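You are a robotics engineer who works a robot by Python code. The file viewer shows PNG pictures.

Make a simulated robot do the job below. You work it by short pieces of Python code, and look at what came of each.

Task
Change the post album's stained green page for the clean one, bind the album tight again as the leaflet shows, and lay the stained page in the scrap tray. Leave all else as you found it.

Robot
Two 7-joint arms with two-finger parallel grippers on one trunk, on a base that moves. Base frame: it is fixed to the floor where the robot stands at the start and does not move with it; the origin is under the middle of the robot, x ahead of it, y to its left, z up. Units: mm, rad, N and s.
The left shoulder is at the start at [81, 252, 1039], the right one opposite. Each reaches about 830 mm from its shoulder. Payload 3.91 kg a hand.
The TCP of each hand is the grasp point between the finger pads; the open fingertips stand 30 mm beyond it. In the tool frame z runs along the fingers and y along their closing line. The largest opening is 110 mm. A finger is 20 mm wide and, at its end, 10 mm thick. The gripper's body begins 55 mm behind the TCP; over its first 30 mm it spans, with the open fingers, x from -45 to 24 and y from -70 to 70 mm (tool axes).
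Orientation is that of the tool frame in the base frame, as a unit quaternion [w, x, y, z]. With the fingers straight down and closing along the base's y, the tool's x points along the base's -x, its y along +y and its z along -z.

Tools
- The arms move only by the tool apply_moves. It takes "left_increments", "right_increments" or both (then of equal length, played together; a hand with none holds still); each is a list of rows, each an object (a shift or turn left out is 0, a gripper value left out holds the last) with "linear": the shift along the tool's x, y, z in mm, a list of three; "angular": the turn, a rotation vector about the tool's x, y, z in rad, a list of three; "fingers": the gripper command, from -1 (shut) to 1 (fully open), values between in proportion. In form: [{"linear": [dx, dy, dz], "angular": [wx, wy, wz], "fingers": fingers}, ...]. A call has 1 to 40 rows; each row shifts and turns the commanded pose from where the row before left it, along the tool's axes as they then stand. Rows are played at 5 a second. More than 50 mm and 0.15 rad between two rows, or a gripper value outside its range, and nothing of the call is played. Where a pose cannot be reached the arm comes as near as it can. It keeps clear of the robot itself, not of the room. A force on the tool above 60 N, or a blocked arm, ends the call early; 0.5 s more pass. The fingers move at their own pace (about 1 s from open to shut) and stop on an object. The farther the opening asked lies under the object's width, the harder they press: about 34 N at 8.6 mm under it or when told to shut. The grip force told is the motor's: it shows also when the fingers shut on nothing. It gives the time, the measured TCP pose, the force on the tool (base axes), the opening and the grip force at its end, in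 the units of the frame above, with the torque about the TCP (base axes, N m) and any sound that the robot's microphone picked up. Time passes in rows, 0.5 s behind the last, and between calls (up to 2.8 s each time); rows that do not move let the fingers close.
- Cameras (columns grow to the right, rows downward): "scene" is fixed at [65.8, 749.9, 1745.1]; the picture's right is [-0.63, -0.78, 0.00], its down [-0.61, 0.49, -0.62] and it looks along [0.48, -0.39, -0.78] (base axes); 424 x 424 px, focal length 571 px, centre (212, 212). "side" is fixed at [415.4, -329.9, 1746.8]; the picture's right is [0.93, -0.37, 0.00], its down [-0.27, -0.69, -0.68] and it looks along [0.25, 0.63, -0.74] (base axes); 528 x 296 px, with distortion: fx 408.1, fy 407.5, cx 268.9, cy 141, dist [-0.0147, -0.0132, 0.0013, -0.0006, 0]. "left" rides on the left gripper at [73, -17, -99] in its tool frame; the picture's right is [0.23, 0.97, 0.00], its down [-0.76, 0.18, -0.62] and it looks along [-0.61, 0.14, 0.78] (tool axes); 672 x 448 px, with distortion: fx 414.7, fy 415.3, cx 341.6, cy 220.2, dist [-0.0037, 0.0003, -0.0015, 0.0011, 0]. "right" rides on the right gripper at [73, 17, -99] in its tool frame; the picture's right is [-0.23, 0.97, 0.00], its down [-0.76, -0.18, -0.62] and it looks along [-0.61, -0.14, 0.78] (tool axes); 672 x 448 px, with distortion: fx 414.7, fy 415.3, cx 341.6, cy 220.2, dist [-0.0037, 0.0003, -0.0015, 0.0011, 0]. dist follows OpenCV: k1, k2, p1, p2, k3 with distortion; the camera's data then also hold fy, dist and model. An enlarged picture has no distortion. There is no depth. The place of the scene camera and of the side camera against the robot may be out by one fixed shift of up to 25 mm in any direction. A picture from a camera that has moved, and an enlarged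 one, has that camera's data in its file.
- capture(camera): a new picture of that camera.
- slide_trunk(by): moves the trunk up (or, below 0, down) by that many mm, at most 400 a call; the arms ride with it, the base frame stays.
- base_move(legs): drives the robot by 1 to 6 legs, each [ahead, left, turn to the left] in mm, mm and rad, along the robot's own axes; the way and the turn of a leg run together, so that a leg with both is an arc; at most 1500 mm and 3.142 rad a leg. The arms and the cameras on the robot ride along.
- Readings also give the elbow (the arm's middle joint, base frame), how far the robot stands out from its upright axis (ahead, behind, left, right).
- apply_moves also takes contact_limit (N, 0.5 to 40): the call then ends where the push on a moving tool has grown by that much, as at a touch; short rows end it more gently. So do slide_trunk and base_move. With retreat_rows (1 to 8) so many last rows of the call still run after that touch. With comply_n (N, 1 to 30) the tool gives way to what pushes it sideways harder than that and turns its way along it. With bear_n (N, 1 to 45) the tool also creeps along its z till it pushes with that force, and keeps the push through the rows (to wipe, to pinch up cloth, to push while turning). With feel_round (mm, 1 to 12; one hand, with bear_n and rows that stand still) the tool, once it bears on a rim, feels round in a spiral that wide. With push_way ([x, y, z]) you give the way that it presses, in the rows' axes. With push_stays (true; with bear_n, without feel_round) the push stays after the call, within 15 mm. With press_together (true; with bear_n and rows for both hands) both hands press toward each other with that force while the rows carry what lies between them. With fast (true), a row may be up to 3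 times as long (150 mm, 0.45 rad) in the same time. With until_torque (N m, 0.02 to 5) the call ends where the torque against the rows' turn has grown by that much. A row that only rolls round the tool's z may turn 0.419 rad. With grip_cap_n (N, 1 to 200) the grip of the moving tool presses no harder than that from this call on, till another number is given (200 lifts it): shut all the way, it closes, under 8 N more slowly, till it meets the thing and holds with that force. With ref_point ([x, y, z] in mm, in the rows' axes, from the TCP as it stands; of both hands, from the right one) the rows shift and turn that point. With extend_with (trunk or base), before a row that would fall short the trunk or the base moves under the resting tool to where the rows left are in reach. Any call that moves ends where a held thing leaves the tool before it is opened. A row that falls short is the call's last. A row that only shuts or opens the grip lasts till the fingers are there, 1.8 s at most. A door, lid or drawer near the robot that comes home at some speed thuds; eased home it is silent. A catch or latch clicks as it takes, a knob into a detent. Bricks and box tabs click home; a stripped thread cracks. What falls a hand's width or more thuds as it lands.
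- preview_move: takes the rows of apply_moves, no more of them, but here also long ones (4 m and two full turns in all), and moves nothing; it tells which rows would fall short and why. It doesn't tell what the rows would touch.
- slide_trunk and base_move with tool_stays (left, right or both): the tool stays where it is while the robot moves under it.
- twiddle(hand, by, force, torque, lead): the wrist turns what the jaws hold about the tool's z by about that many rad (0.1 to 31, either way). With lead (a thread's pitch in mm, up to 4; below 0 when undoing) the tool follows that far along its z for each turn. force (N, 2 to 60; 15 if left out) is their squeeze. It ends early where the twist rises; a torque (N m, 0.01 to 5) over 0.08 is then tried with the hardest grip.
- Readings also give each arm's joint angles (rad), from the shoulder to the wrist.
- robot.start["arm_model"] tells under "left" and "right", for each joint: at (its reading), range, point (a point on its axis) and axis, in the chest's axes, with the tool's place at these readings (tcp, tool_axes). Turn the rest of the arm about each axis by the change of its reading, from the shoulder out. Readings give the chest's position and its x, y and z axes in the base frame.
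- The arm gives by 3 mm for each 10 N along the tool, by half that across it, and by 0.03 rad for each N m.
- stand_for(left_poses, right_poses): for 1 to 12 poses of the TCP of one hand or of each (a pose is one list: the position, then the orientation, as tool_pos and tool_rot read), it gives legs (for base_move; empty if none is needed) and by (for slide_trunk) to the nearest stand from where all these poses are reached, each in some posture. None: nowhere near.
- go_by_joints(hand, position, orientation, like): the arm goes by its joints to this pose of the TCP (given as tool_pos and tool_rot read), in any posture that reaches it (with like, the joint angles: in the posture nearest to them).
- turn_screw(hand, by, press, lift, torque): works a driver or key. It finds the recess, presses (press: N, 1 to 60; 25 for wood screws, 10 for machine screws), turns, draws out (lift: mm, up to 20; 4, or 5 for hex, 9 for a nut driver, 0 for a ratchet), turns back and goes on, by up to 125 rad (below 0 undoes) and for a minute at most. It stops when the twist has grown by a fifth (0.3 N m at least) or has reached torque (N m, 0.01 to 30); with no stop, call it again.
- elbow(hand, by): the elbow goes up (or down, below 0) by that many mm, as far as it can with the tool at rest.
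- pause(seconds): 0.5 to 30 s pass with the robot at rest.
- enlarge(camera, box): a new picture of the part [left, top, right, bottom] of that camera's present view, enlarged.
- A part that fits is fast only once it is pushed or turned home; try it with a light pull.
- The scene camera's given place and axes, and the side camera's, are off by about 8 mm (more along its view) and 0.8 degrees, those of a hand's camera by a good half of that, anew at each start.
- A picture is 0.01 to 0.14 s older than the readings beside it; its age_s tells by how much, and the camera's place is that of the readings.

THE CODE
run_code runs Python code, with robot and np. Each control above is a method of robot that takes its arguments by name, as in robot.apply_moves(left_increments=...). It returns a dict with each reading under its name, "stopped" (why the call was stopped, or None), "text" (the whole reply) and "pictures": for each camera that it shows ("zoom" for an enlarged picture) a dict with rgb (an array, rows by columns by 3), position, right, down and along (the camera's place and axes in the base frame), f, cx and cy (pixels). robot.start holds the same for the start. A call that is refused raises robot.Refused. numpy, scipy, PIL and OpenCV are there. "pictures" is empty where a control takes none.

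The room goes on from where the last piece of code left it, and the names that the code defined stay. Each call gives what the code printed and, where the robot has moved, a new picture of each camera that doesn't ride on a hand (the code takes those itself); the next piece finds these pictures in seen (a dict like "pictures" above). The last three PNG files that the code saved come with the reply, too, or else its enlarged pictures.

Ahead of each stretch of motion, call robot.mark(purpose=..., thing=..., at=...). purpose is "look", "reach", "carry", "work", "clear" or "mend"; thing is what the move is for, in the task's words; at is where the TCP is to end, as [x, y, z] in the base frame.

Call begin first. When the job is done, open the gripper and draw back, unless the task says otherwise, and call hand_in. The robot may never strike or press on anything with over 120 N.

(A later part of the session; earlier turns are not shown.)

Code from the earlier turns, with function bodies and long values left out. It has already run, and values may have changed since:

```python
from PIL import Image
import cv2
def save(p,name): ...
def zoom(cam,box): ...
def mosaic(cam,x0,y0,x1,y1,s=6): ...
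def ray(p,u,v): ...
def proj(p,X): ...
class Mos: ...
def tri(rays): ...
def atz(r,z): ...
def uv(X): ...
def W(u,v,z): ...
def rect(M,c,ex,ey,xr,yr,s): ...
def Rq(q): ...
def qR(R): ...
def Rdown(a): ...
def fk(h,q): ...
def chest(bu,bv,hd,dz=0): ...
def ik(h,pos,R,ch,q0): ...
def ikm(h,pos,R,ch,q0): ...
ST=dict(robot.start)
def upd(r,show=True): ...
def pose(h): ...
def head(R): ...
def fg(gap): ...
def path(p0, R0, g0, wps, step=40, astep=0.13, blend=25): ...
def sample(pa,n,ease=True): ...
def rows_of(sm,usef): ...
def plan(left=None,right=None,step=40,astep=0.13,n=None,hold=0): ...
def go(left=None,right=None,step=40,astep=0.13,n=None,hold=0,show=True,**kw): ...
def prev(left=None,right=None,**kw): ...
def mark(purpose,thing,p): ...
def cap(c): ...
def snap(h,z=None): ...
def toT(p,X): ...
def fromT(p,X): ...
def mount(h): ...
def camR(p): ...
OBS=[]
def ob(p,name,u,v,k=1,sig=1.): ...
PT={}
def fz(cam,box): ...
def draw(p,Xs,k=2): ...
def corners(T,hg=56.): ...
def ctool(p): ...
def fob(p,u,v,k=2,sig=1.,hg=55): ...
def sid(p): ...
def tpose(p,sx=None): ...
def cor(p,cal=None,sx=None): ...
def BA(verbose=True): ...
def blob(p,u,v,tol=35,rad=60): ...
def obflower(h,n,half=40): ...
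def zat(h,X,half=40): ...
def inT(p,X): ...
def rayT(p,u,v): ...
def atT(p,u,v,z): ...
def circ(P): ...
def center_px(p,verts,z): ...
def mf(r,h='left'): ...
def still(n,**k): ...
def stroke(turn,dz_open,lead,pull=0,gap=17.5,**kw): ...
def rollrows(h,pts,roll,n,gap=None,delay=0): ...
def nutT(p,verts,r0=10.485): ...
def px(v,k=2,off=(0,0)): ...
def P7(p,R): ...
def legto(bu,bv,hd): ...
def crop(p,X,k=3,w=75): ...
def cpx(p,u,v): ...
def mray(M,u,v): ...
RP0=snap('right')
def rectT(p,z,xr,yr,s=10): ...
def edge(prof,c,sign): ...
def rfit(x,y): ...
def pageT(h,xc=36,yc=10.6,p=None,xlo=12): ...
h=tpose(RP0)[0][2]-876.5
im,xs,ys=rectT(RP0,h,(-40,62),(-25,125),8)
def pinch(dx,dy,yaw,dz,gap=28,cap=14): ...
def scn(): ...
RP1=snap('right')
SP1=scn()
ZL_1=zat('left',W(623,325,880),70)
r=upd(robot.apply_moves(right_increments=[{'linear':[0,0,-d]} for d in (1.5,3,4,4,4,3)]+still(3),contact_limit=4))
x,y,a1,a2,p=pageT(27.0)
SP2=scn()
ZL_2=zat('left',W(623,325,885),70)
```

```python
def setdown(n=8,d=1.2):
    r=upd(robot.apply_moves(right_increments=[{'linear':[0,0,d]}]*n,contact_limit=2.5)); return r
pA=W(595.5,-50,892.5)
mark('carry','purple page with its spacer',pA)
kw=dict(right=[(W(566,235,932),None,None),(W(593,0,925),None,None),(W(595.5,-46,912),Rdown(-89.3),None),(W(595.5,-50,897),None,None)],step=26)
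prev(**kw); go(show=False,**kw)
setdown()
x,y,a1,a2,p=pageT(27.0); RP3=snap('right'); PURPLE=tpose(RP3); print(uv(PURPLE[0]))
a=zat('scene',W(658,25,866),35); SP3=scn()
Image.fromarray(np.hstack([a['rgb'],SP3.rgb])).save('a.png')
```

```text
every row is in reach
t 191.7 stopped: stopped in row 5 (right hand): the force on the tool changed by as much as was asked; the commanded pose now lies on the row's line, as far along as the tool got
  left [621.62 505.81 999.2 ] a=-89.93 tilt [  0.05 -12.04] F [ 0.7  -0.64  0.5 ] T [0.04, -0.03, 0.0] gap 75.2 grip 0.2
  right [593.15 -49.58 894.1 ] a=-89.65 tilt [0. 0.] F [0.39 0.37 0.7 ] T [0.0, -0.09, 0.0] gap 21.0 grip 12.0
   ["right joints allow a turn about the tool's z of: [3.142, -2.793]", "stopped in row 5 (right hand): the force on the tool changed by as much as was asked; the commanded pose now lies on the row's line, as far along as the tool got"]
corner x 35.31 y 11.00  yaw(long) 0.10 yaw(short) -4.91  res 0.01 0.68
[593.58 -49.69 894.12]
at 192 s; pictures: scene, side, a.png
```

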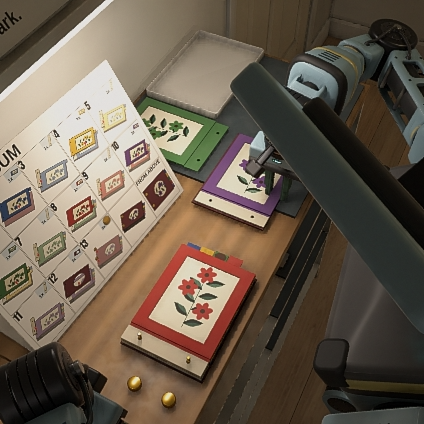

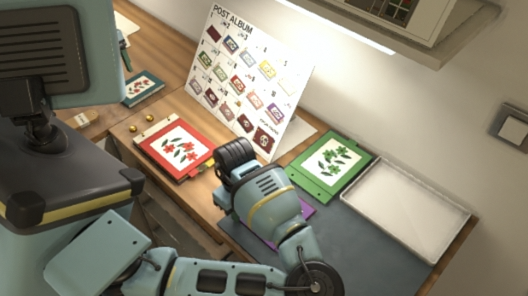

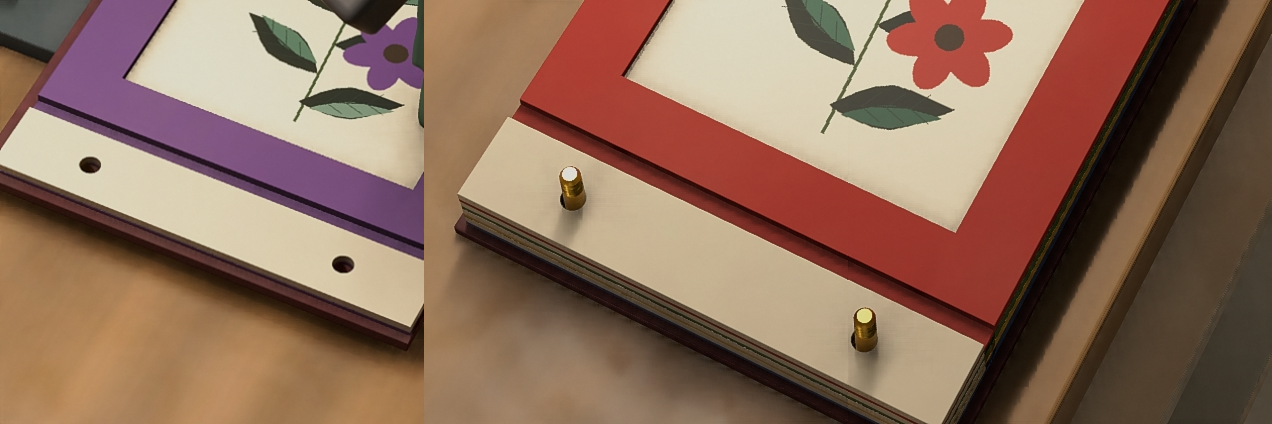

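```python
Image.fromarray(p['rgb']).save('b.png')
def release(gap=29):
    return upd(robot.apply_moves(right_increments=[{'fingers':fg(gap)},{'linear':[0,0,-5]},{'linear':[0,0,-10]}]),False)
mark('clear','purple page',W(593.5,-49.7,909))
release()
pP=W(560.6,265,910)
mark('reach','red page',pP)
r=go(right=[(W(590,-20,925),None,32),(W(563,245,926),None,32),(pP,Rdown(-89.3),32)],step=36,hold=2)
RP0=snap('right'); h=tpose(RP0)[0][2]-871.6; print(h)
x,y,a1,a2,p=pageT(h,36,10)
a=zat('scene',W(658,25,866),35)
Image.fromarray(np.hstack([p['rgb'][:424],a['rgb']])).save('a.png')
```

```text
t 195.8 stopped: None
  left [621.63 505.58 999.3 ] a=-89.93 tilt [  0.05 -12.04] F [ 0.2  -0.53 -0.1 ] T [-0.04, 0.01, -0.02] gap 75.2 grip 0.2
  right [560.75 266.01 910.6 ] a=-89.65 tilt [ 0.06 -0.1 ] F [ 0.78 -0.46  0.4 ] T [0.01, -0.02, 0.0] gap 32.6 grip 0.1
   ["right joints allow a turn about the tool's z of: [2.967, -3.316]"]
39.4780883895811
corner x 35.99 y 10.05  yaw(long) -0.16 yaw(short) -0.19  res 0.01 0.01
at 196 s; pictures: scene, side, b.png, a.png
```

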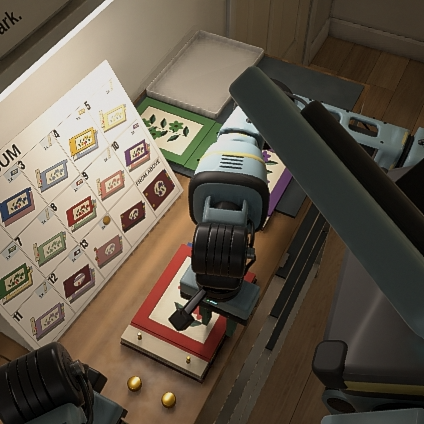

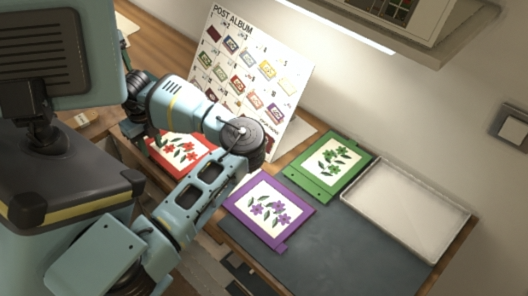

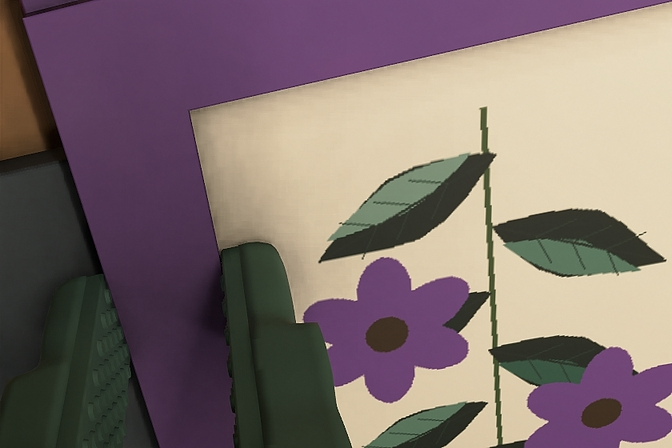

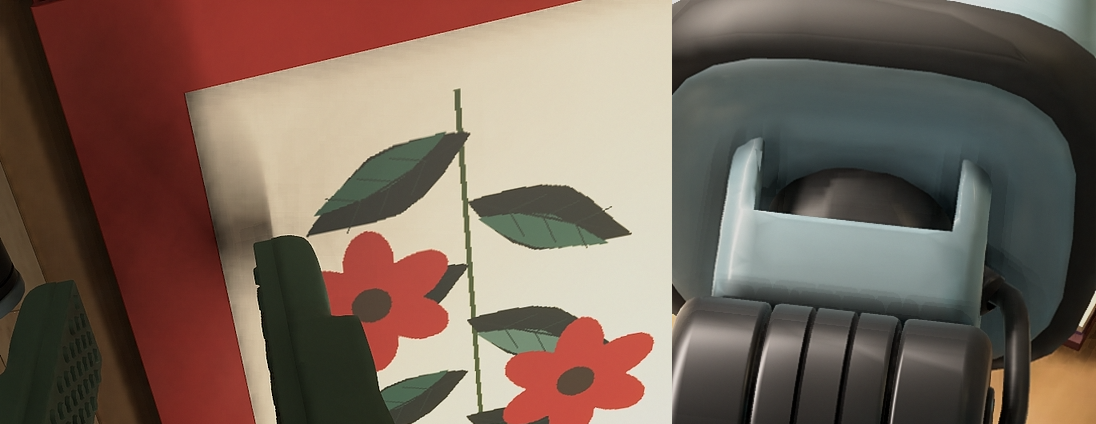

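```python
def rectT(p,z,xr,yr,s=10):
    t,R=tpose(p); xs=np.arange(xr[0],xr[1],1/s); ys=np.arange(yr[0],yr[1],1/s)
    G=np.stack(np.broadcast_arrays(xs[:,None],ys[None,:],z),-1).reshape(-1,3)
    q=proj(cor(p),t+G@R.T).reshape(len(xs),len(ys),2).astype(np.float32)
    return cv2.remap(p['rgb'],q[...,0],q[...,1],cv2.INTER_CUBIC,borderMode=cv2.BORDER_REPLICATE),xs,ys
mark('reach','red page',W(560,266,898.5))
pinch(0,-.85,-0.003,12.2)
x,y,a1,a2,p=pageT(27.0)
assert 19.5<ST['right_finger_gap']<22
SPr0=scn()
mark('carry','red page with its spacer',W(560,266,922))
r=upd(robot.apply_moves(right_increments=[{'linear':[0,0,-d]} for d in (1.5,3,4,4,4,4,3.5)]+still(3),contact_limit=4)); print(mf(r,'right'))
x,y,a1,a2,p=pageT(27.0); SP2=scn(); ZL_2=zat('left',W(623,325,885),70)
Image.fromarray(np.vstack([np.hstack([p['rgb'],ZL_2['rgb']]),cv2.copyMakeBorder(SP2.rgb,0,0,0,496,0)])).save('a.png')
```

```text
stopped in row 9 (right hand): the force on the tool changed by as much as was asked; the commanded pose now lies on the row's line, as far along as the tool got [560.28 266.44 898.7 ] [ 0.63 -0.06  0.9 ]
t 199.6 stopped: None
  left [621.62 505.81 999.2 ] a=-89.93 tilt [  0.05 -12.04] F [-0.14  0.17  0.4 ] T [-0.01, 0.01, -0.02] gap 75.2 grip 0.0
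  right [560.19 266.48 898.8 ] a=-89.23 tilt [0. 0.] F [0.36 0.06 0.2 ] T [-0.03, 0.03, -0.02] gap 20.9 grip 12.4
   ["right joints allow a turn about the tool's z of: [2.967, -3.316]"]
[ 0.   -0.07  0.21]
corner x 36.16 y 11.08  yaw(long) 0.20 yaw(short) 0.16  res 0.01 0.00
t 201.8 stopped: None
  left [621.62 505.81 999.2 ] a=-89.93 tilt [  0.05 -12.04] F [0.45 0.02 0.6 ] T [0.0, -0.02, 0.02] gap 75.2 grip 0.1
  right [561.17 265.49 922.  ] a=-89.23 tilt [0. 0.] F [ 0.72 -0.11  0.1 ] T [-0.03, 0.08, 0.03] gap 20.9 grip 12.3
   ["right joints allow a turn about the tool's z of: [2.967, -3.316]"]
[ 0.02  0.07 -0.59]
corner x 36.16 y 11.07  yaw(long) 0.19 yaw(short) 0.14  res 0.01 0.01
at 202 s; pictures: scene, side, a.png
```

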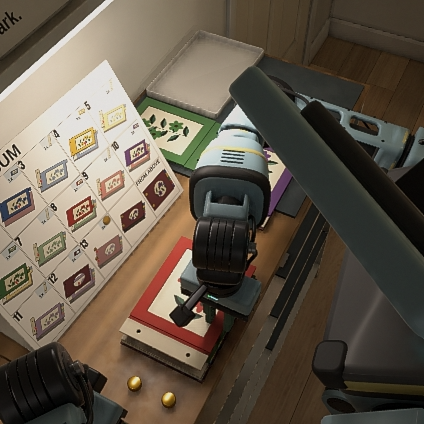

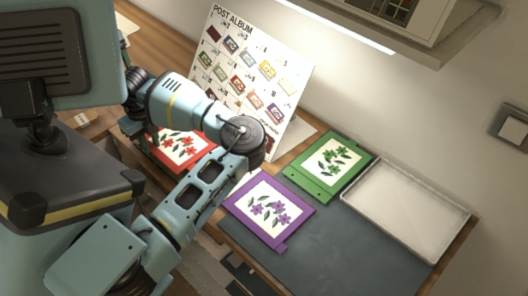

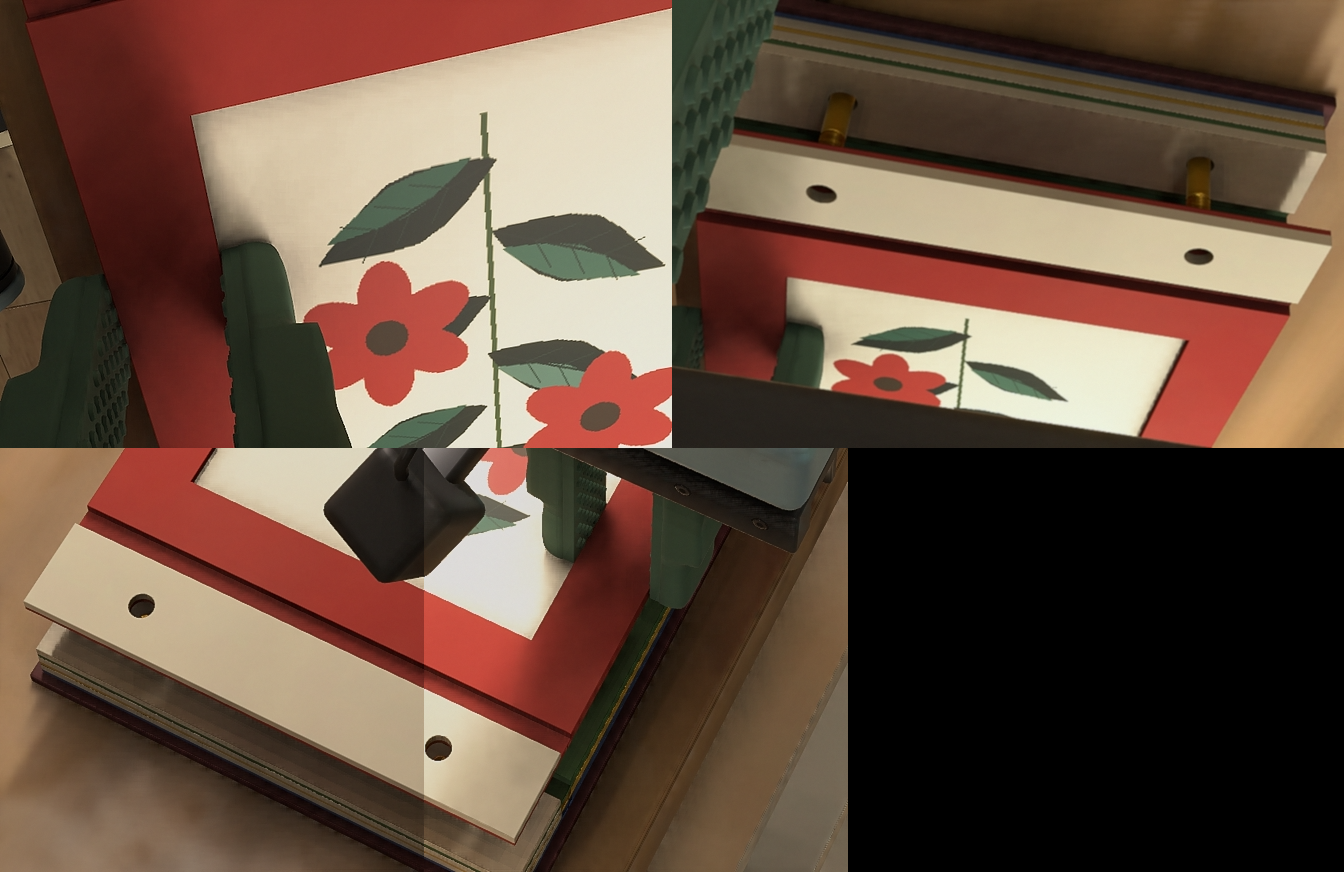

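```python
pA=W(594.5,-85,898)
mark('carry','red page with its spacer',pA)
kw=dict(right=[(W(566,235,932),None,None),(W(593,-35,928),None,None),(W(595,-81,917),Rdown(-89.3),None),(W(595.5,-85,903),None,None)],step=26)
prev(**kw); go(show=False,**kw)
setdown()
x,y,a1,a2,p=pageT(27.0); RP3=snap('right'); RED=tpose(RP3); print(uv(RED[0]))
a=zat('scene',W(658,10,866),35); SP3=Mos('scene',115,235,2,2)
for q in sum(SP3.t,[]): q['cam']='scene'
Image.fromarray(np.hstack([np.vstack([a['rgb'],a['rgb']*0]),SP3.rgb])).save('a.png')
```

```text
every row is in reach
t 207.4 stopped: stopped in row 7 (right hand): the force on the tool changed by as much as was asked; the commanded pose now lies on the row's line, as far along as the tool got
  left [621.62 505.81 999.2 ] a=-90.09 tilt [  0.04 -12.04] F [-0.36  0.16 -0.7 ] T [-0.01, 0.03, -0.02] gap 75.2 grip 0.0
  right [595.58 -84.04 897.1 ] a=-89.14 tilt [0.1  0.06] F [ 0.2   0.68 -0.2 ] T [-0.04, 0.01, 0.01] gap 20.9 grip 12.0
   ["right joints allow a turn about the tool's z of: [3.316, -2.618]", "stopped in row 7 (right hand): the force on the tool changed by as much as was asked; the commanded pose now lies on the row's line, as far along as the tool got"]
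corner x 36.15 y 11.07  yaw(long) 0.22 yaw(short) 0.10  res 0.01 0.01
[595.72 -84.18 897.52]
at 207 s; pictures: scene, side, a.png
```

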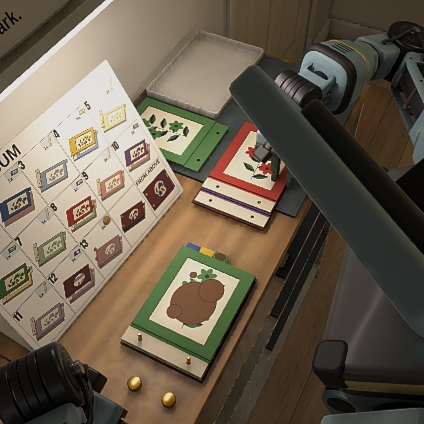

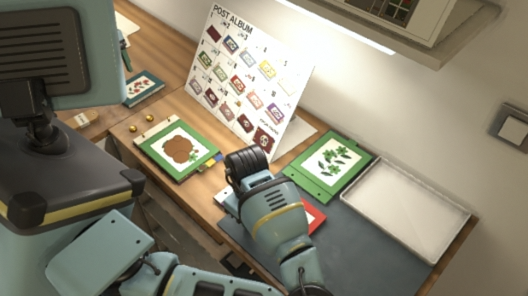

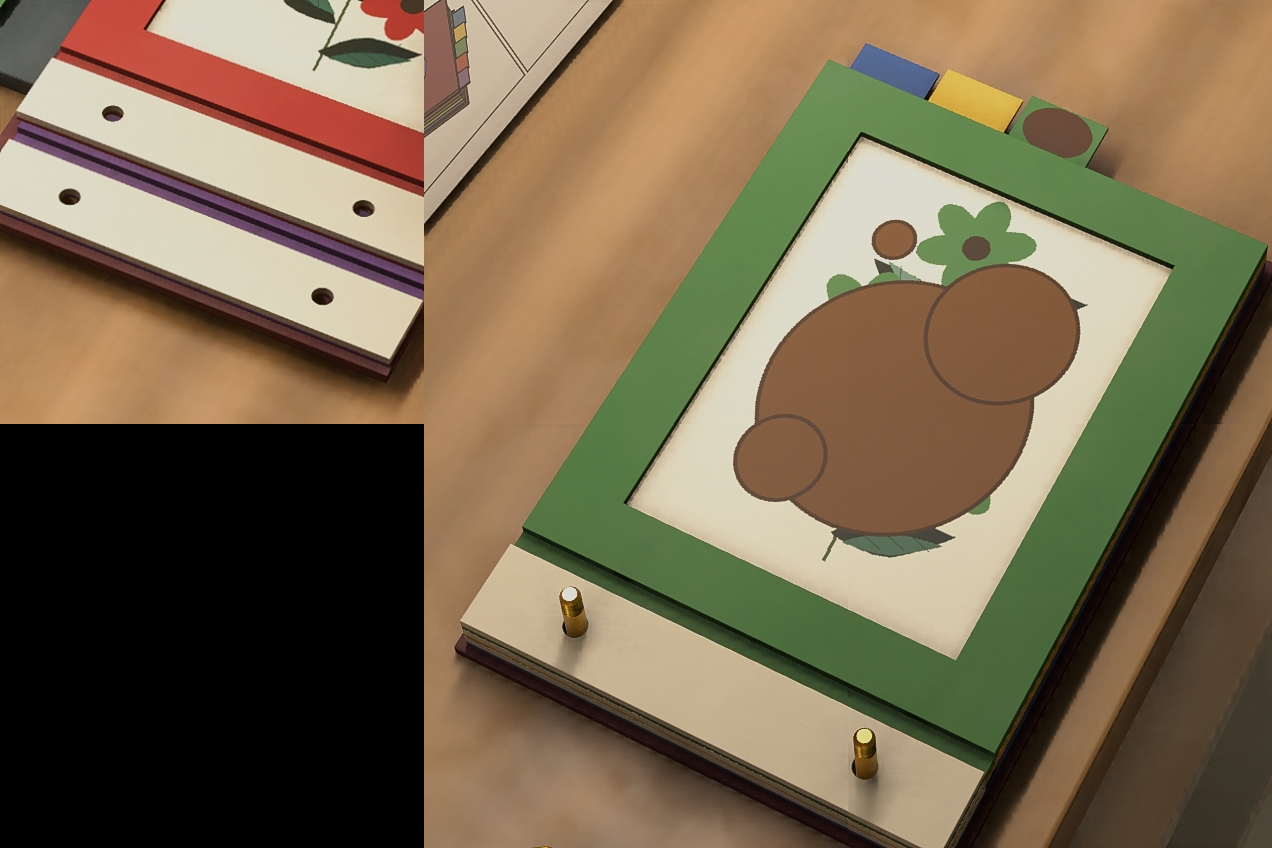

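```python
mark('clear','red page',W(595.7,-84,913))
release()
pP=W(560.4,265.5,905)
mark('reach','stained green page',pP)
r=go(right=[(W(592,-50,926),None,32),(W(563,245,922),None,32),(pP,Rdown(-89.3),32)],step=36,hold=2)
RP0=snap('right'); h=tpose(RP0)[0][2]-867.0; print(h)
x,y,a1,a2,p=pageT(h,36,10)
Image.fromarray(p['rgb']).save('a.png')
```

```text
t 211.4 stopped: None
  left [621.67 505.67 999.3 ] a=-90.09 tilt [  0.04 -12.04] F [ 0.36 -0.16  0.5 ] T [0.0, 0.02, -0.01] gap 75.2 grip 0.0
  right [560.36 264.43 904.7 ] a=-89.14 tilt [0.19 0.13] F [-0.47  0.65 -0.7 ] T [-0.03, 0.0, 0.02] gap 32.0 grip 0.0
   ["right joints allow a turn about the tool's z of: [2.618, -3.316]"]
37.84641642977931
corner x 37.01 y 10.60  yaw(long) 0.33 yaw(short) 0.25  res 0.01 0.01
at 211 s; pictures: scene, side, a.png
```

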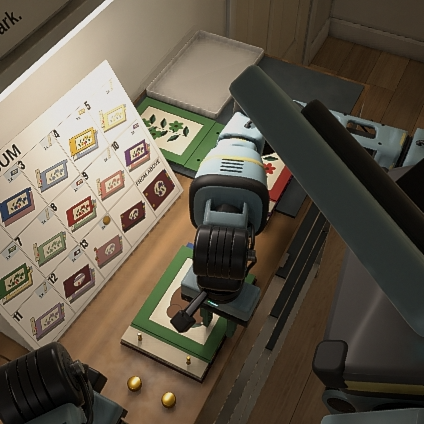

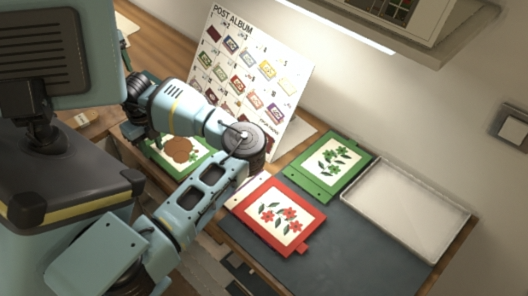

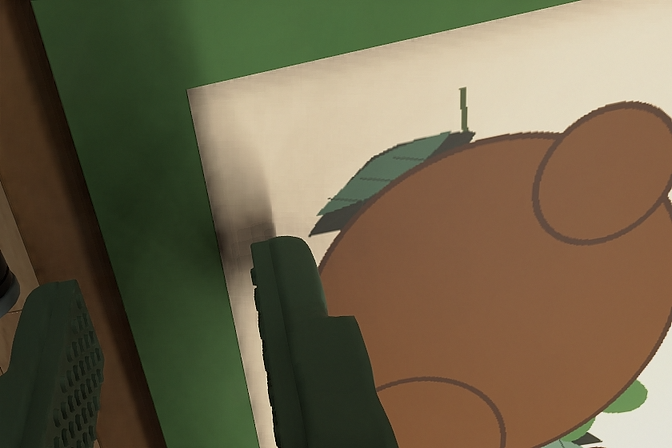

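```python
mark('reach','stained green page',W(560,264.5,894))
pinch(0,-.55,0.003,11.0)
x,y,a1,a2,p=pageT(27.0)
assert 19.5<ST['right_finger_gap']<22
SPg0=scn()
mark('carry','stained green page with its spacer',W(560,264.5,922))
r=upd(robot.apply_moves(right_increments=[{'linear':[0,0,-d]} for d in (1.5,3,4.5,5,5,5,4.5)]+still(3),contact_limit=4)); print(mf(r,'right'))
x,y,a1,a2,p=pageT(27.0); SP2=scn(); ZL_2=zat('left',W(623,325,885),70); HOV=tpose(p)
Image.fromarray(np.vstack([np.hstack([p['rgb'],ZL_2['rgb']]),cv2.copyMakeBorder(SP2.rgb,0,0,0,496,0)])).save('a.png')
```

```text
stopped in row 7 (right hand): the force on the tool changed by as much as was asked; the commanded pose now lies on the row's line, as far along as the tool got [561.77 265.11 894.2 ] [0.09 1.17 0.4 ]
t 214.9 stopped: None
  left [621.62 505.81 999.2 ] a=-90.09 tilt [  0.04 -12.04] F [ 0.09 -0.04  0.5 ] T [0.05, 0.0, -0.01] gap 75.2 grip 0.0
  right [561.73 265.02 894.3 ] a=-89.80 tilt [0.25 0.03] F [-0.31 -0.19 -0.2 ] T [0.04, -0.03, -0.03] gap 21.0 grip 12.6
   ["right joints allow a turn about the tool's z of: [2.618, -3.316]"]
[-0.18  0.06  0.22]
corner x 37.30 y 10.87  yaw(long) -0.17 yaw(short) -0.24  res 0.01 0.00
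t 217.1 stopped: None
  left [621.62 505.81 999.2 ] a=-90.09 tilt [  0.04 -12.04] F [ 0.   0.  -1.1] T [-0.01, -0.01, 0.04] gap 75.2 grip 0.1
  right [561.19 265.04 921.6 ] a=-89.80 tilt [ 0.16 -0.03] F [-1.13  0.18 -1.2 ] T [-0.03, 0.01, 0.02] gap 21.0 grip 12.5
   ["right joints allow a turn about the tool's z of: [2.967, -3.316]"]
[ 0.13 -0.2  -0.31]
corner x 37.30 y 10.85  yaw(long) -0.18 yaw(short) -0.24  res 0.01 0.00
at 217 s; pictures: scene, side, a.png
```

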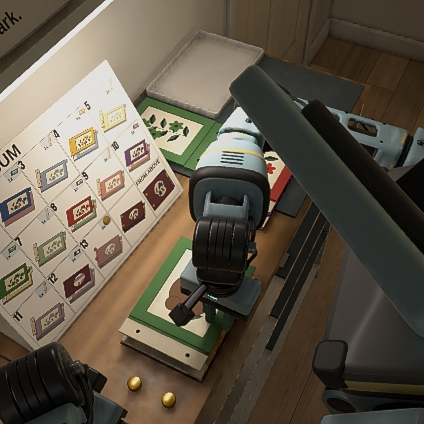

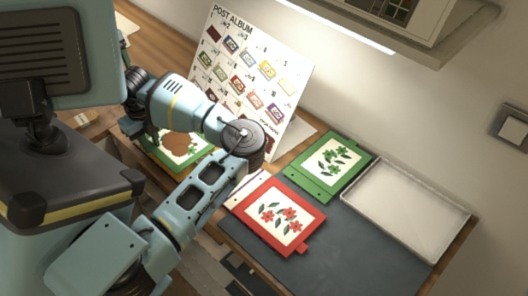

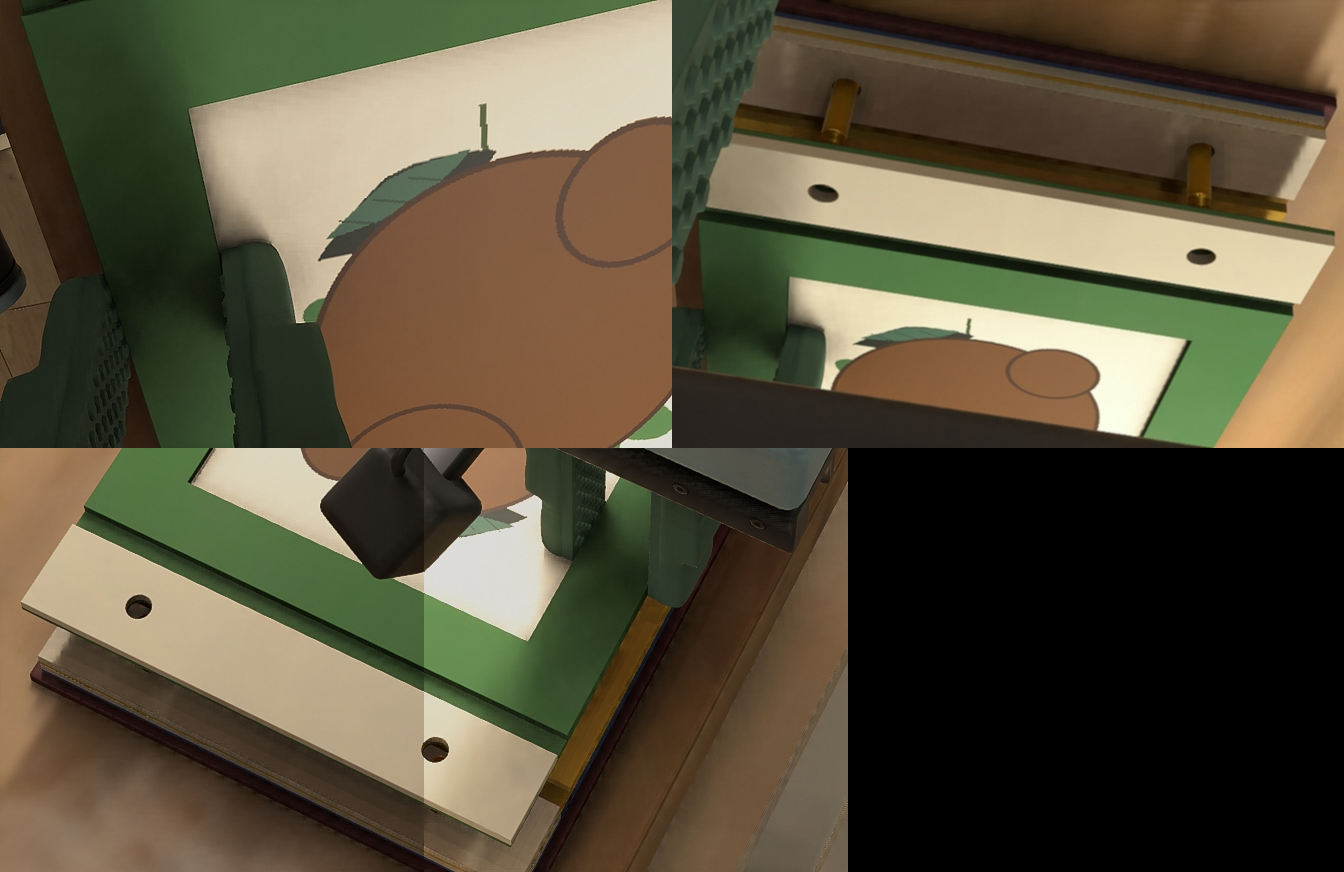

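```python
pB=W(585,-343,889.5)
mark('carry','stained green page with its spacer',pB)
kw=dict(right=[(W(568,235,932),None,None),(W(600,-50,932),None,None),(W(587,-310,926),None,None),(W(585,-341,912),Rdown(-90),None),(W(585,-343,894),None,None)],step=30)
r=robot.preview_move(**plan(**kw))['text']; print(r); assert r.startswith('every')
go(show=False,**kw)
r=setdown(); print(r['right_joint angles'])
x,y,a1,a2,p=pageT(27.0); RP3=snap('right'); STAIN=tpose(RP3); print(uv(STAIN[0]))
ZP=[zat('left',PT['pN'],38),zat('left',PT['pF'],38),zat('scene',PT['pN'],35),zat('scene',PT['pF'],35)]
ims=[crop(p,X) for p,X in zip(ZP,[PT['pN'],PT['pF']]*2)]
Image.fromarray(np.vstack([np.hstack(ims[0::2]),np.hstack(ims[1::2])])).save('a.png')
Image.fromarray(RP3['rgb']).save('b.png')
```

```text
every row is in reach
t 224.1 stopped: stopped in row 7 (right hand): the force on the tool changed by as much as was asked; the commanded pose now lies on the row's line, as far along as the tool got
  left [621.62 505.81 999.2 ] a=-90.09 tilt [  0.04 -12.04] F [ 0.36  0.06 -0.6 ] T [-0.01, 0.01, 0.01] gap 75.2 grip 0.0
  right [ 588.66 -342.38  888.9 ] a=-89.65 tilt [ 0.06 -0.1 ] F [ 0.69 -0.42  0.1 ] T [-0.09, -0.06, 0.0] gap 21.0 grip 11.9
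   ["right joints allow a turn about the tool's z of: [4.189, -1.745]", "stopped in row 7 (right hand): the force on the tool changed by as much as was asked; the commanded pose now lies on the row's line, as far along as the tool got"]
[2.032, 1.843, -1.33, 2.009, -1.491, 1.662, -1.272]
corner x 37.22 y 10.87  yaw(long) -0.09 yaw(short) -0.17  res 0.01 0.01
[ 588.81 -342.56  888.91]
at 224 s; pictures: scene, side, a.png, b.png
```

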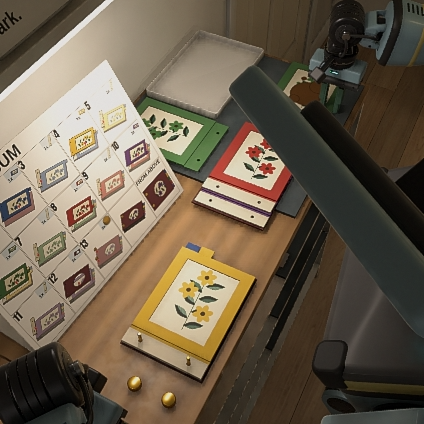

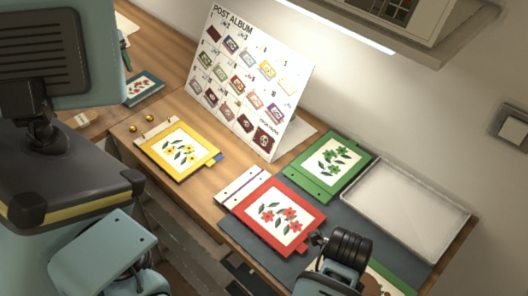

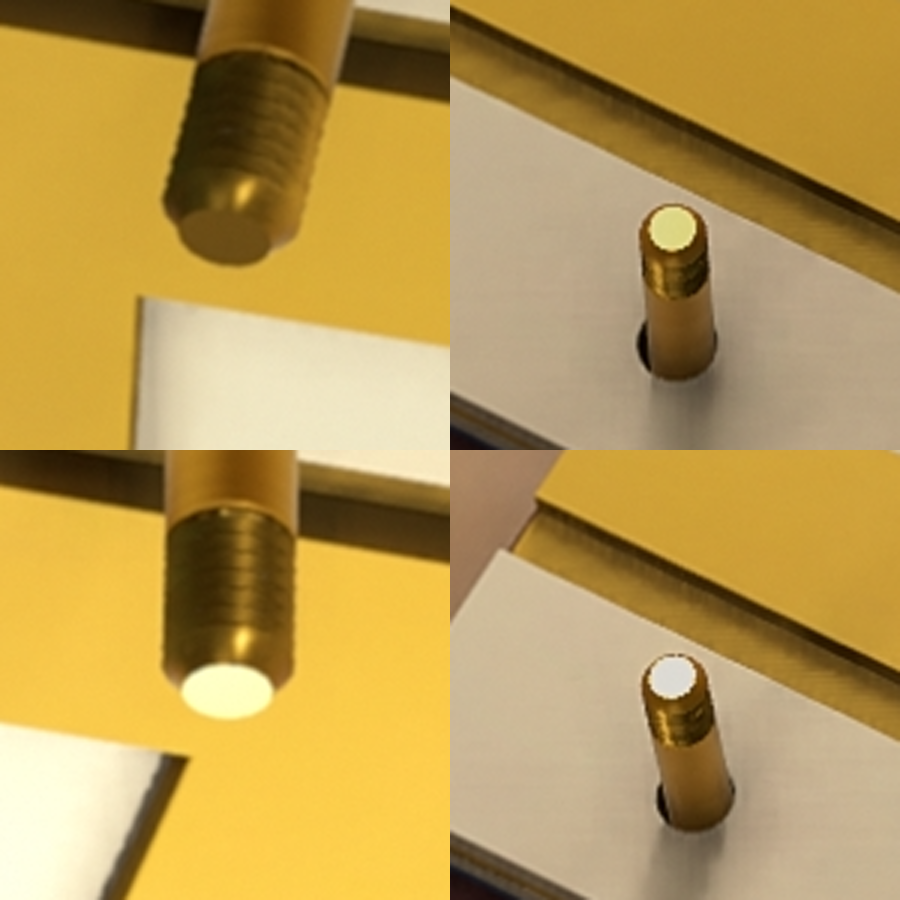

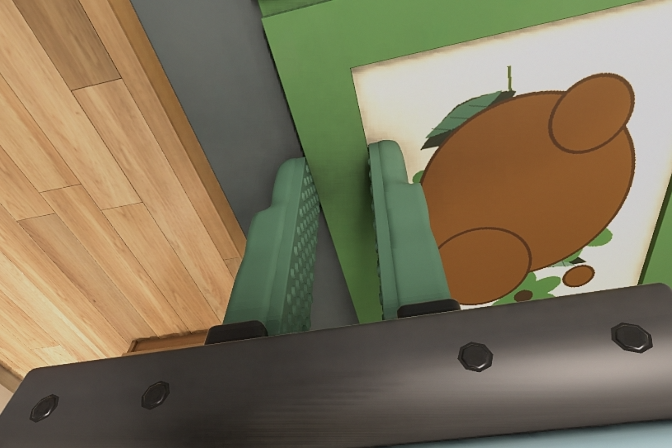

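```python
PNs=atz(ray(cor(ZP[2]),*cpx(ZP[2],223,229)),886.8); PFs=atz(ray(cor(ZP[3]),*cpx(ZP[3],223,227)),886.8); print(uv(PNs),uv(PFs),np.linalg.norm(PNs-PFs))
for n in('winR1','winR2','bodyR','foreR'): print(n,uv(PT[n]))
mark('clear','stained green page',W(588.8,-342.5,904))
release()
pC=W(850,-166.5,914)
mark('reach','clean green page',pC)
kw=dict(right=[(W(615,-325,930),Rdown(-80),28),(W(835,-177,934),Rdown(-4),26),(pC,Rdown(0.3),26)],step=34,astep=.135,hold=2)
r=robot.preview_move(**plan(**kw))['text']; print(r); assert r.startswith('every')
r=go(**kw); print(r['right_joint angles'])
RP0=snap('right'); h=tpose(RP0)[0][2]-870.4; print(h)
x,y,a1,a2,p=pageT(h,36,10)
im,xs,ys=rectT(RP0,h,(-40,62),(-45,125),6)
Image.fromarray(np.hstack([RP0['rgb'],p['rgb']])).save('a.png'); Image.fromarray(im[::-1]).save('b.png')
```

```text
[578.2  339.76 886.8 ] [668.06 340.51 886.8 ] 89.85504021654607
winR1 [ 812.45 -156.01  869.05]
winR2 [ 951.82 -155.07  869.02]
bodyR [ 793.46 -177.48  868.85]
foreR [ 970.63 -176.95  868.52]
every row is in reach
t 229.1 stopped: None
  left [621.75 505.86 999.1 ] a=-90.09 tilt [  0.04 -12.04] F [-0.06 -0.85  0.5 ] T [0.0, -0.01, -0.03] gap 75.2 grip 0.1
  right [ 850.08 -166.8   912.4 ] a=0.41 tilt [-0.22  0.05] F [-0.54  0.02  0.4 ] T [-0.05, 0.04, -0.01] gap 27.0 grip 0.1
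   ["right joints allow a turn about the tool's z of: [5.585, -0.175]"]
[2.122, 0.873, -1.272, 1.223, -1.686, 1.817, -2.681]
42.138837878542404
corner x 38.03 y 11.05  yaw(long) 0.11 yaw(short) 0.00  res 0.01 0.07
at 229 s; pictures: scene, side, a.png, b.png
```

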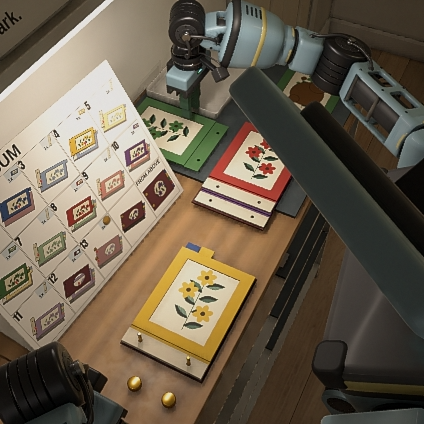

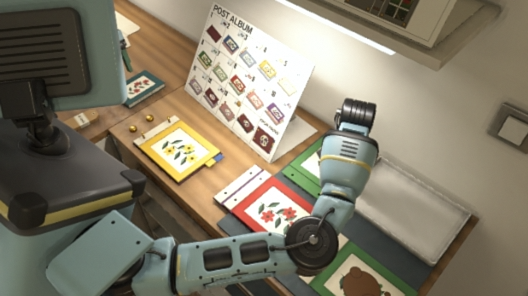

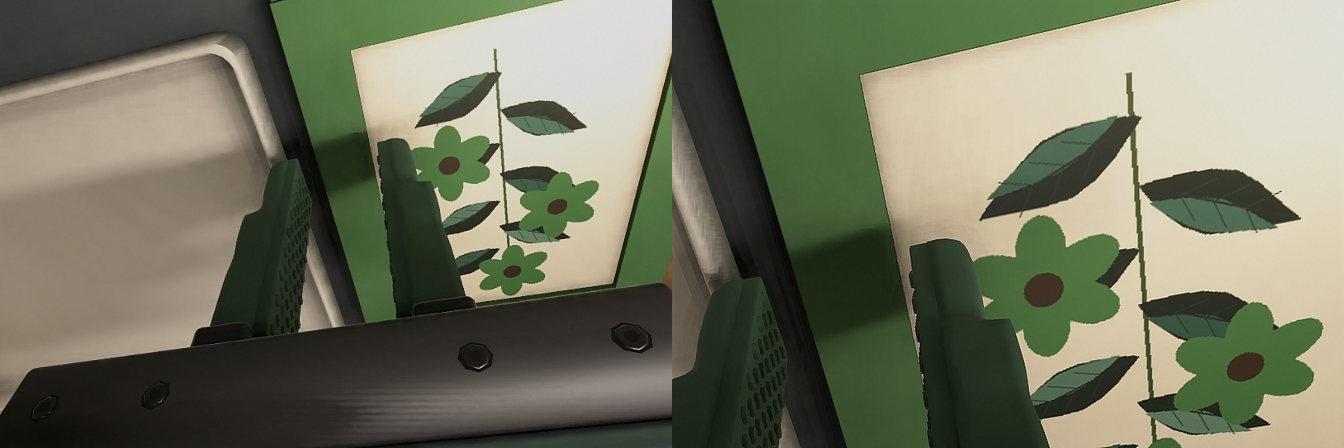

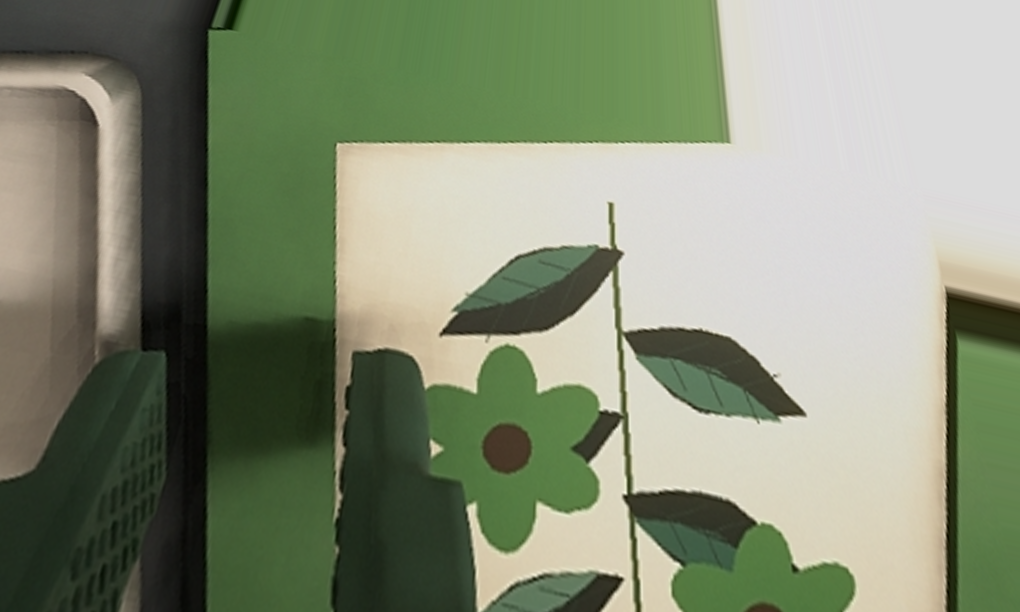

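```python
def cent(p,q,rad=14):
    im=p['rgb'].astype(float); u,v=q; best=None
    x0,y0=int(u-rad*2),int(v-rad*2); sub=cv2.resize(im[y0:y0+4*rad,x0:x0+4*rad],None,fx=4,fy=4,interpolation=cv2.INTER_CUBIC); sub=cv2.GaussianBlur(sub,(0,0),1.5)
    c=sub[int((v-y0)*4)-3:int((v-y0)*4)+4,int((u-x0)*4)-3:int((u-x0)*4)+4].mean((0,1)); d=np.linalg.norm(sub-c,axis=2)
    yy,xx=np.mgrid[:d.shape[0],:d.shape[1]]; rr=np.hypot(xx-(u-x0)*4,yy-(v-y0)*4)
    ring=np.percentile(d[(rr>rad*3.6)&(rr<rad*4.4)],25)
    n,l=cv2.connectedComponents((d<ring/2).astype(np.uint8)); m=l==l[int((v-y0)*4),int((u-x0)*4)]
    return x0+(xx[m].mean()+.5)/4-.5,y0+(yy[m].mean()+.5)/4-.5,m.sum()/16
def flowers(p,guess,z):
    t,R=tpose(p); out=[]
    for g in guess:
        q=proj(cor(p),t+R@np.r_[g[:2],z])[0]; c=cent(p,q,14 if g[0]>-30 else 12); c=cent(p,c[:2],14 if g[0]>-30 else 12); out.append(c)
    return out
G=[(-15.9,40.2),(-46.1,83.8),(-86,62)]
Image.fromarray(draw(RP1,[tpose(RP1)[0]+tpose(RP1)[1]@np.r_[g,30] for g in G],1)).save('a.png')
f1=flowers(RP1,G[:2],30); FL=np.array([atT(RP1,u,v,30) for u,v,_ in f1]); print(f1,FL,np.linalg.norm(FL[0]-FL[1]))
def floorz(p,off,z0):
    f=flowers(p,FL[:,:2]+off,z0); s=lambda z:np.linalg.norm(atT(p,*f[0][:2],z)-atT(p,*f[1][:2],z))
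    z=z0+(np.linalg.norm(FL[0]-FL[1])-s(z0))/(s(z0+1)-s(z0)); print(f,z,[atT(p,*c[:2],z) for c in f]); return z
zf=floorz(RP0,[1,0],45)
```

```text
[(np.float64(456.8620922646785), np.float64(189.2101817334576), np.float64(335.3125)), (np.float64(571.6700779727096), np.float64(231.234100877193), np.float64(256.5))] [[-15.93  39.89  30.  ]
 [-46.47  83.58  30.  ]] 53.30936087061782
[(np.float64(448.7705598851518), np.float64(165.27076497128795), np.float64(304.75)), (np.float64(556.845941082378), np.float64(206.288556384964), np.float64(234.4375))] 45.305350170978336 [array([-14.82,  39.88,  45.31]), array([-45.37,  83.57,  45.31])]
at 229 s; pictures: a.png
```

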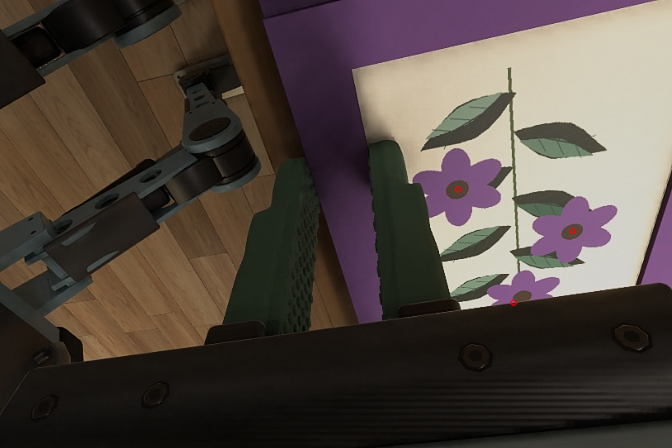

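```python
mark('reach','clean green page',W(849,-166.8,897.3))
rows=[{'fingers':fg(24.2)},{'linear':[.7,0,3]},{'linear':[.3,0,4]},{'linear':[0,0,3]},{'linear':[0,0,2]},{'linear':[0,0,1.3]},{'linear':[0,0,1]},{'linear':[0,0,1]}]
r=upd(robot.apply_moves(right_increments=rows,contact_limit=2.5))
RP4=snap('right'); zf=floorz(RP4,[0,0],30); x,y,a1,a2,p=pageT(zf-3)
Image.fromarray(np.hstack([RP4['rgb'],p['rgb']])).save('a.png')
```

```text
t 231.0 stopped: None
  left [621.62 505.81 999.3 ] a=-90.09 tilt [  0.04 -12.04] F [ 1.08 -0.05 -0.4 ] T [-0.04, -0.01, -0.02] gap 75.2 grip 0.0
  right [ 847.26 -167.94  898.6 ] a=0.41 tilt [-0.22  0.05] F [-0.29  0.57 -0.1 ] T [-0.02, 0.0, -0.01] gap 24.2 grip 0.1
   ["right joints allow a turn about the tool's z of: [5.76, -0.349]"]
[(np.float64(457.6416635285257), np.float64(188.06211165505556), np.float64(331.9375)), (np.float64(571.9406627993088), np.float64(230.00885583806468), np.float64(253.1875))] 30.813498261263838 [array([-16.06,  40.33,  30.81]), array([-46.61,  84.02,  30.81])]
corner x 36.67 y 11.51  yaw(long) 0.10 yaw(short) -0.01  res 0.01 0.00
at 231 s; pictures: scene, side, a.png
```

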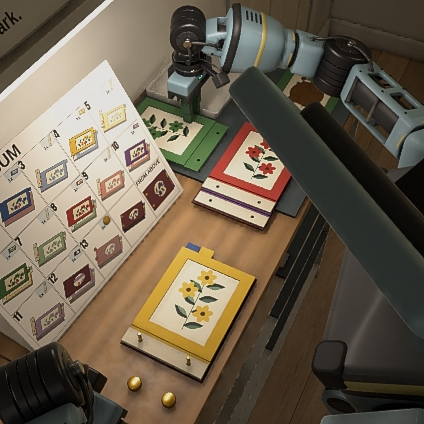

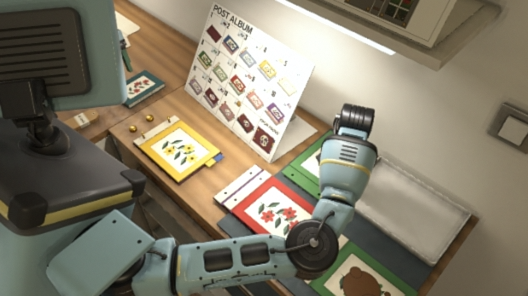

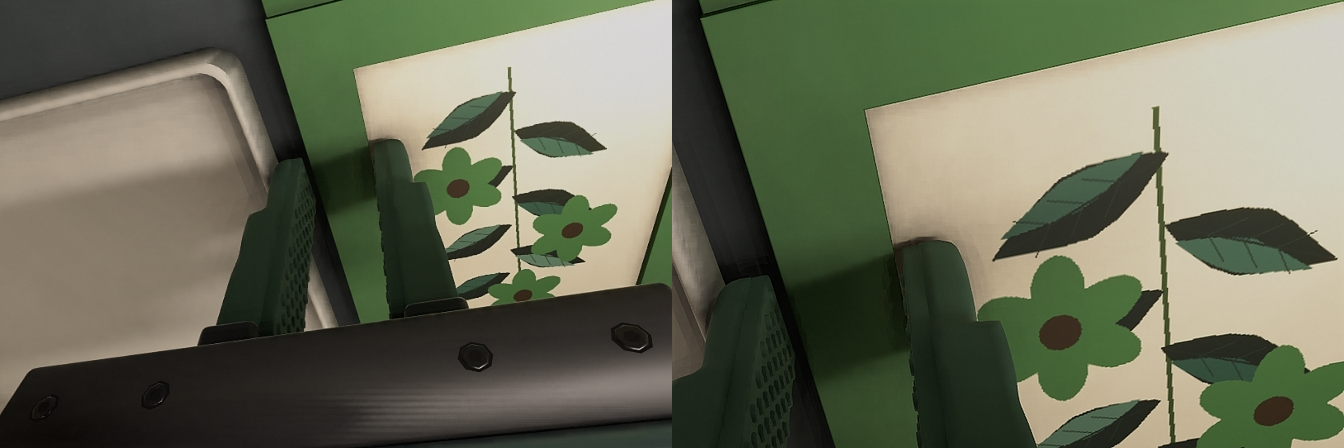

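```python
r=upd(robot.apply_moves(right_increments=[{'linear':[0,.3,.8]},{'linear':[0,0,0]},{'fingers':-1}]+still(3),grip_cap_n=14)); print(mf(r,'right'))
RP4=snap('right'); zf=floorz(RP4,[0,0],30); x,y,a1,a2,p=pageT(27)
assert 19.5<ST['right_finger_gap']<22 and zf<30.7
mark('carry','clean green page',W(845,-167,925))
r=upd(robot.apply_moves(right_increments=[{'linear':[0,0,-2]},{'linear':[1,0,-5]},{'linear':[2,0,-8]},{'linear':[3,0,-8]},{'linear':[3,0,-5]}],contact_limit=4))
RP5=snap('right'); zf=floorz(RP5,[0,0],30); x,y,a1,a2,p=pageT(27)
a=zat('scene',W(830,-100,880),50)
Image.fromarray(np.hstack([RP5['rgb'][:424],a['rgb']])).save('a.png')
```

```text
t 232.4 stopped: None
  left [621.62 505.81 999.2 ] a=-90.09 tilt [  0.04 -12.04] F [ 0.27 -0.12  0.9 ] T [-0.01, 0.01, -0.02] gap 75.2 grip 0.1
  right [ 848.12 -166.02  897.4 ] a=0.41 tilt [-0.22  0.05] F [-0.71  0.87  0.  ] T [-0.03, -0.04, -0.01] gap 20.8 grip 13.1
   ["right joints allow a turn about the tool's z of: [5.76, -0.349]"]
[ 0.12  0.08 -0.06]
[(np.float64(457.1499390586912), np.float64(191.17905025314082), np.float64(333.3125)), (np.float64(571.9467177914111), np.float64(233.13346625766872), np.float64(254.6875))] 29.469427523894613 [array([-16.45,  39.86,  29.47]), array([-47.02,  83.53,  29.47])]
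corner x 36.08 y 10.99  yaw(long) 0.07 yaw(short) -0.02  res 0.01 0.00
t 234.1 stopped: None
  left [621.58 505.72 999.3 ] a=-90.09 tilt [  0.04 -12.04] F [0.78 0.52 0.1 ] T [-0.03, 0.0, 0.02] gap 75.2 grip 0.1
  right [ 838.76 -167.06  924.4 ] a=0.41 tilt [-0.22  0.05] F [0.26 0.32 0.  ] T [-0.04, 0.03, 0.0] gap 20.8 grip 12.9
   ["right joints allow a turn about the tool's z of: [5.585, -0.349]"]
[(np.float64(457.1331296992481), np.float64(191.15554511278197), np.float64(332.5)), (np.float64(571.9259803921568), np.float64(233.09785539215687), np.float64(255.0))] 29.491482551847096 [array([-16.46,  39.86,  29.49]), array([-47.02,  83.53,  29.49])]
corner x 36.08 y 10.98  yaw(long) 0.07 yaw(short) -0.02  res 0.01 0.00
at 234 s; pictures: scene, side, a.png
```

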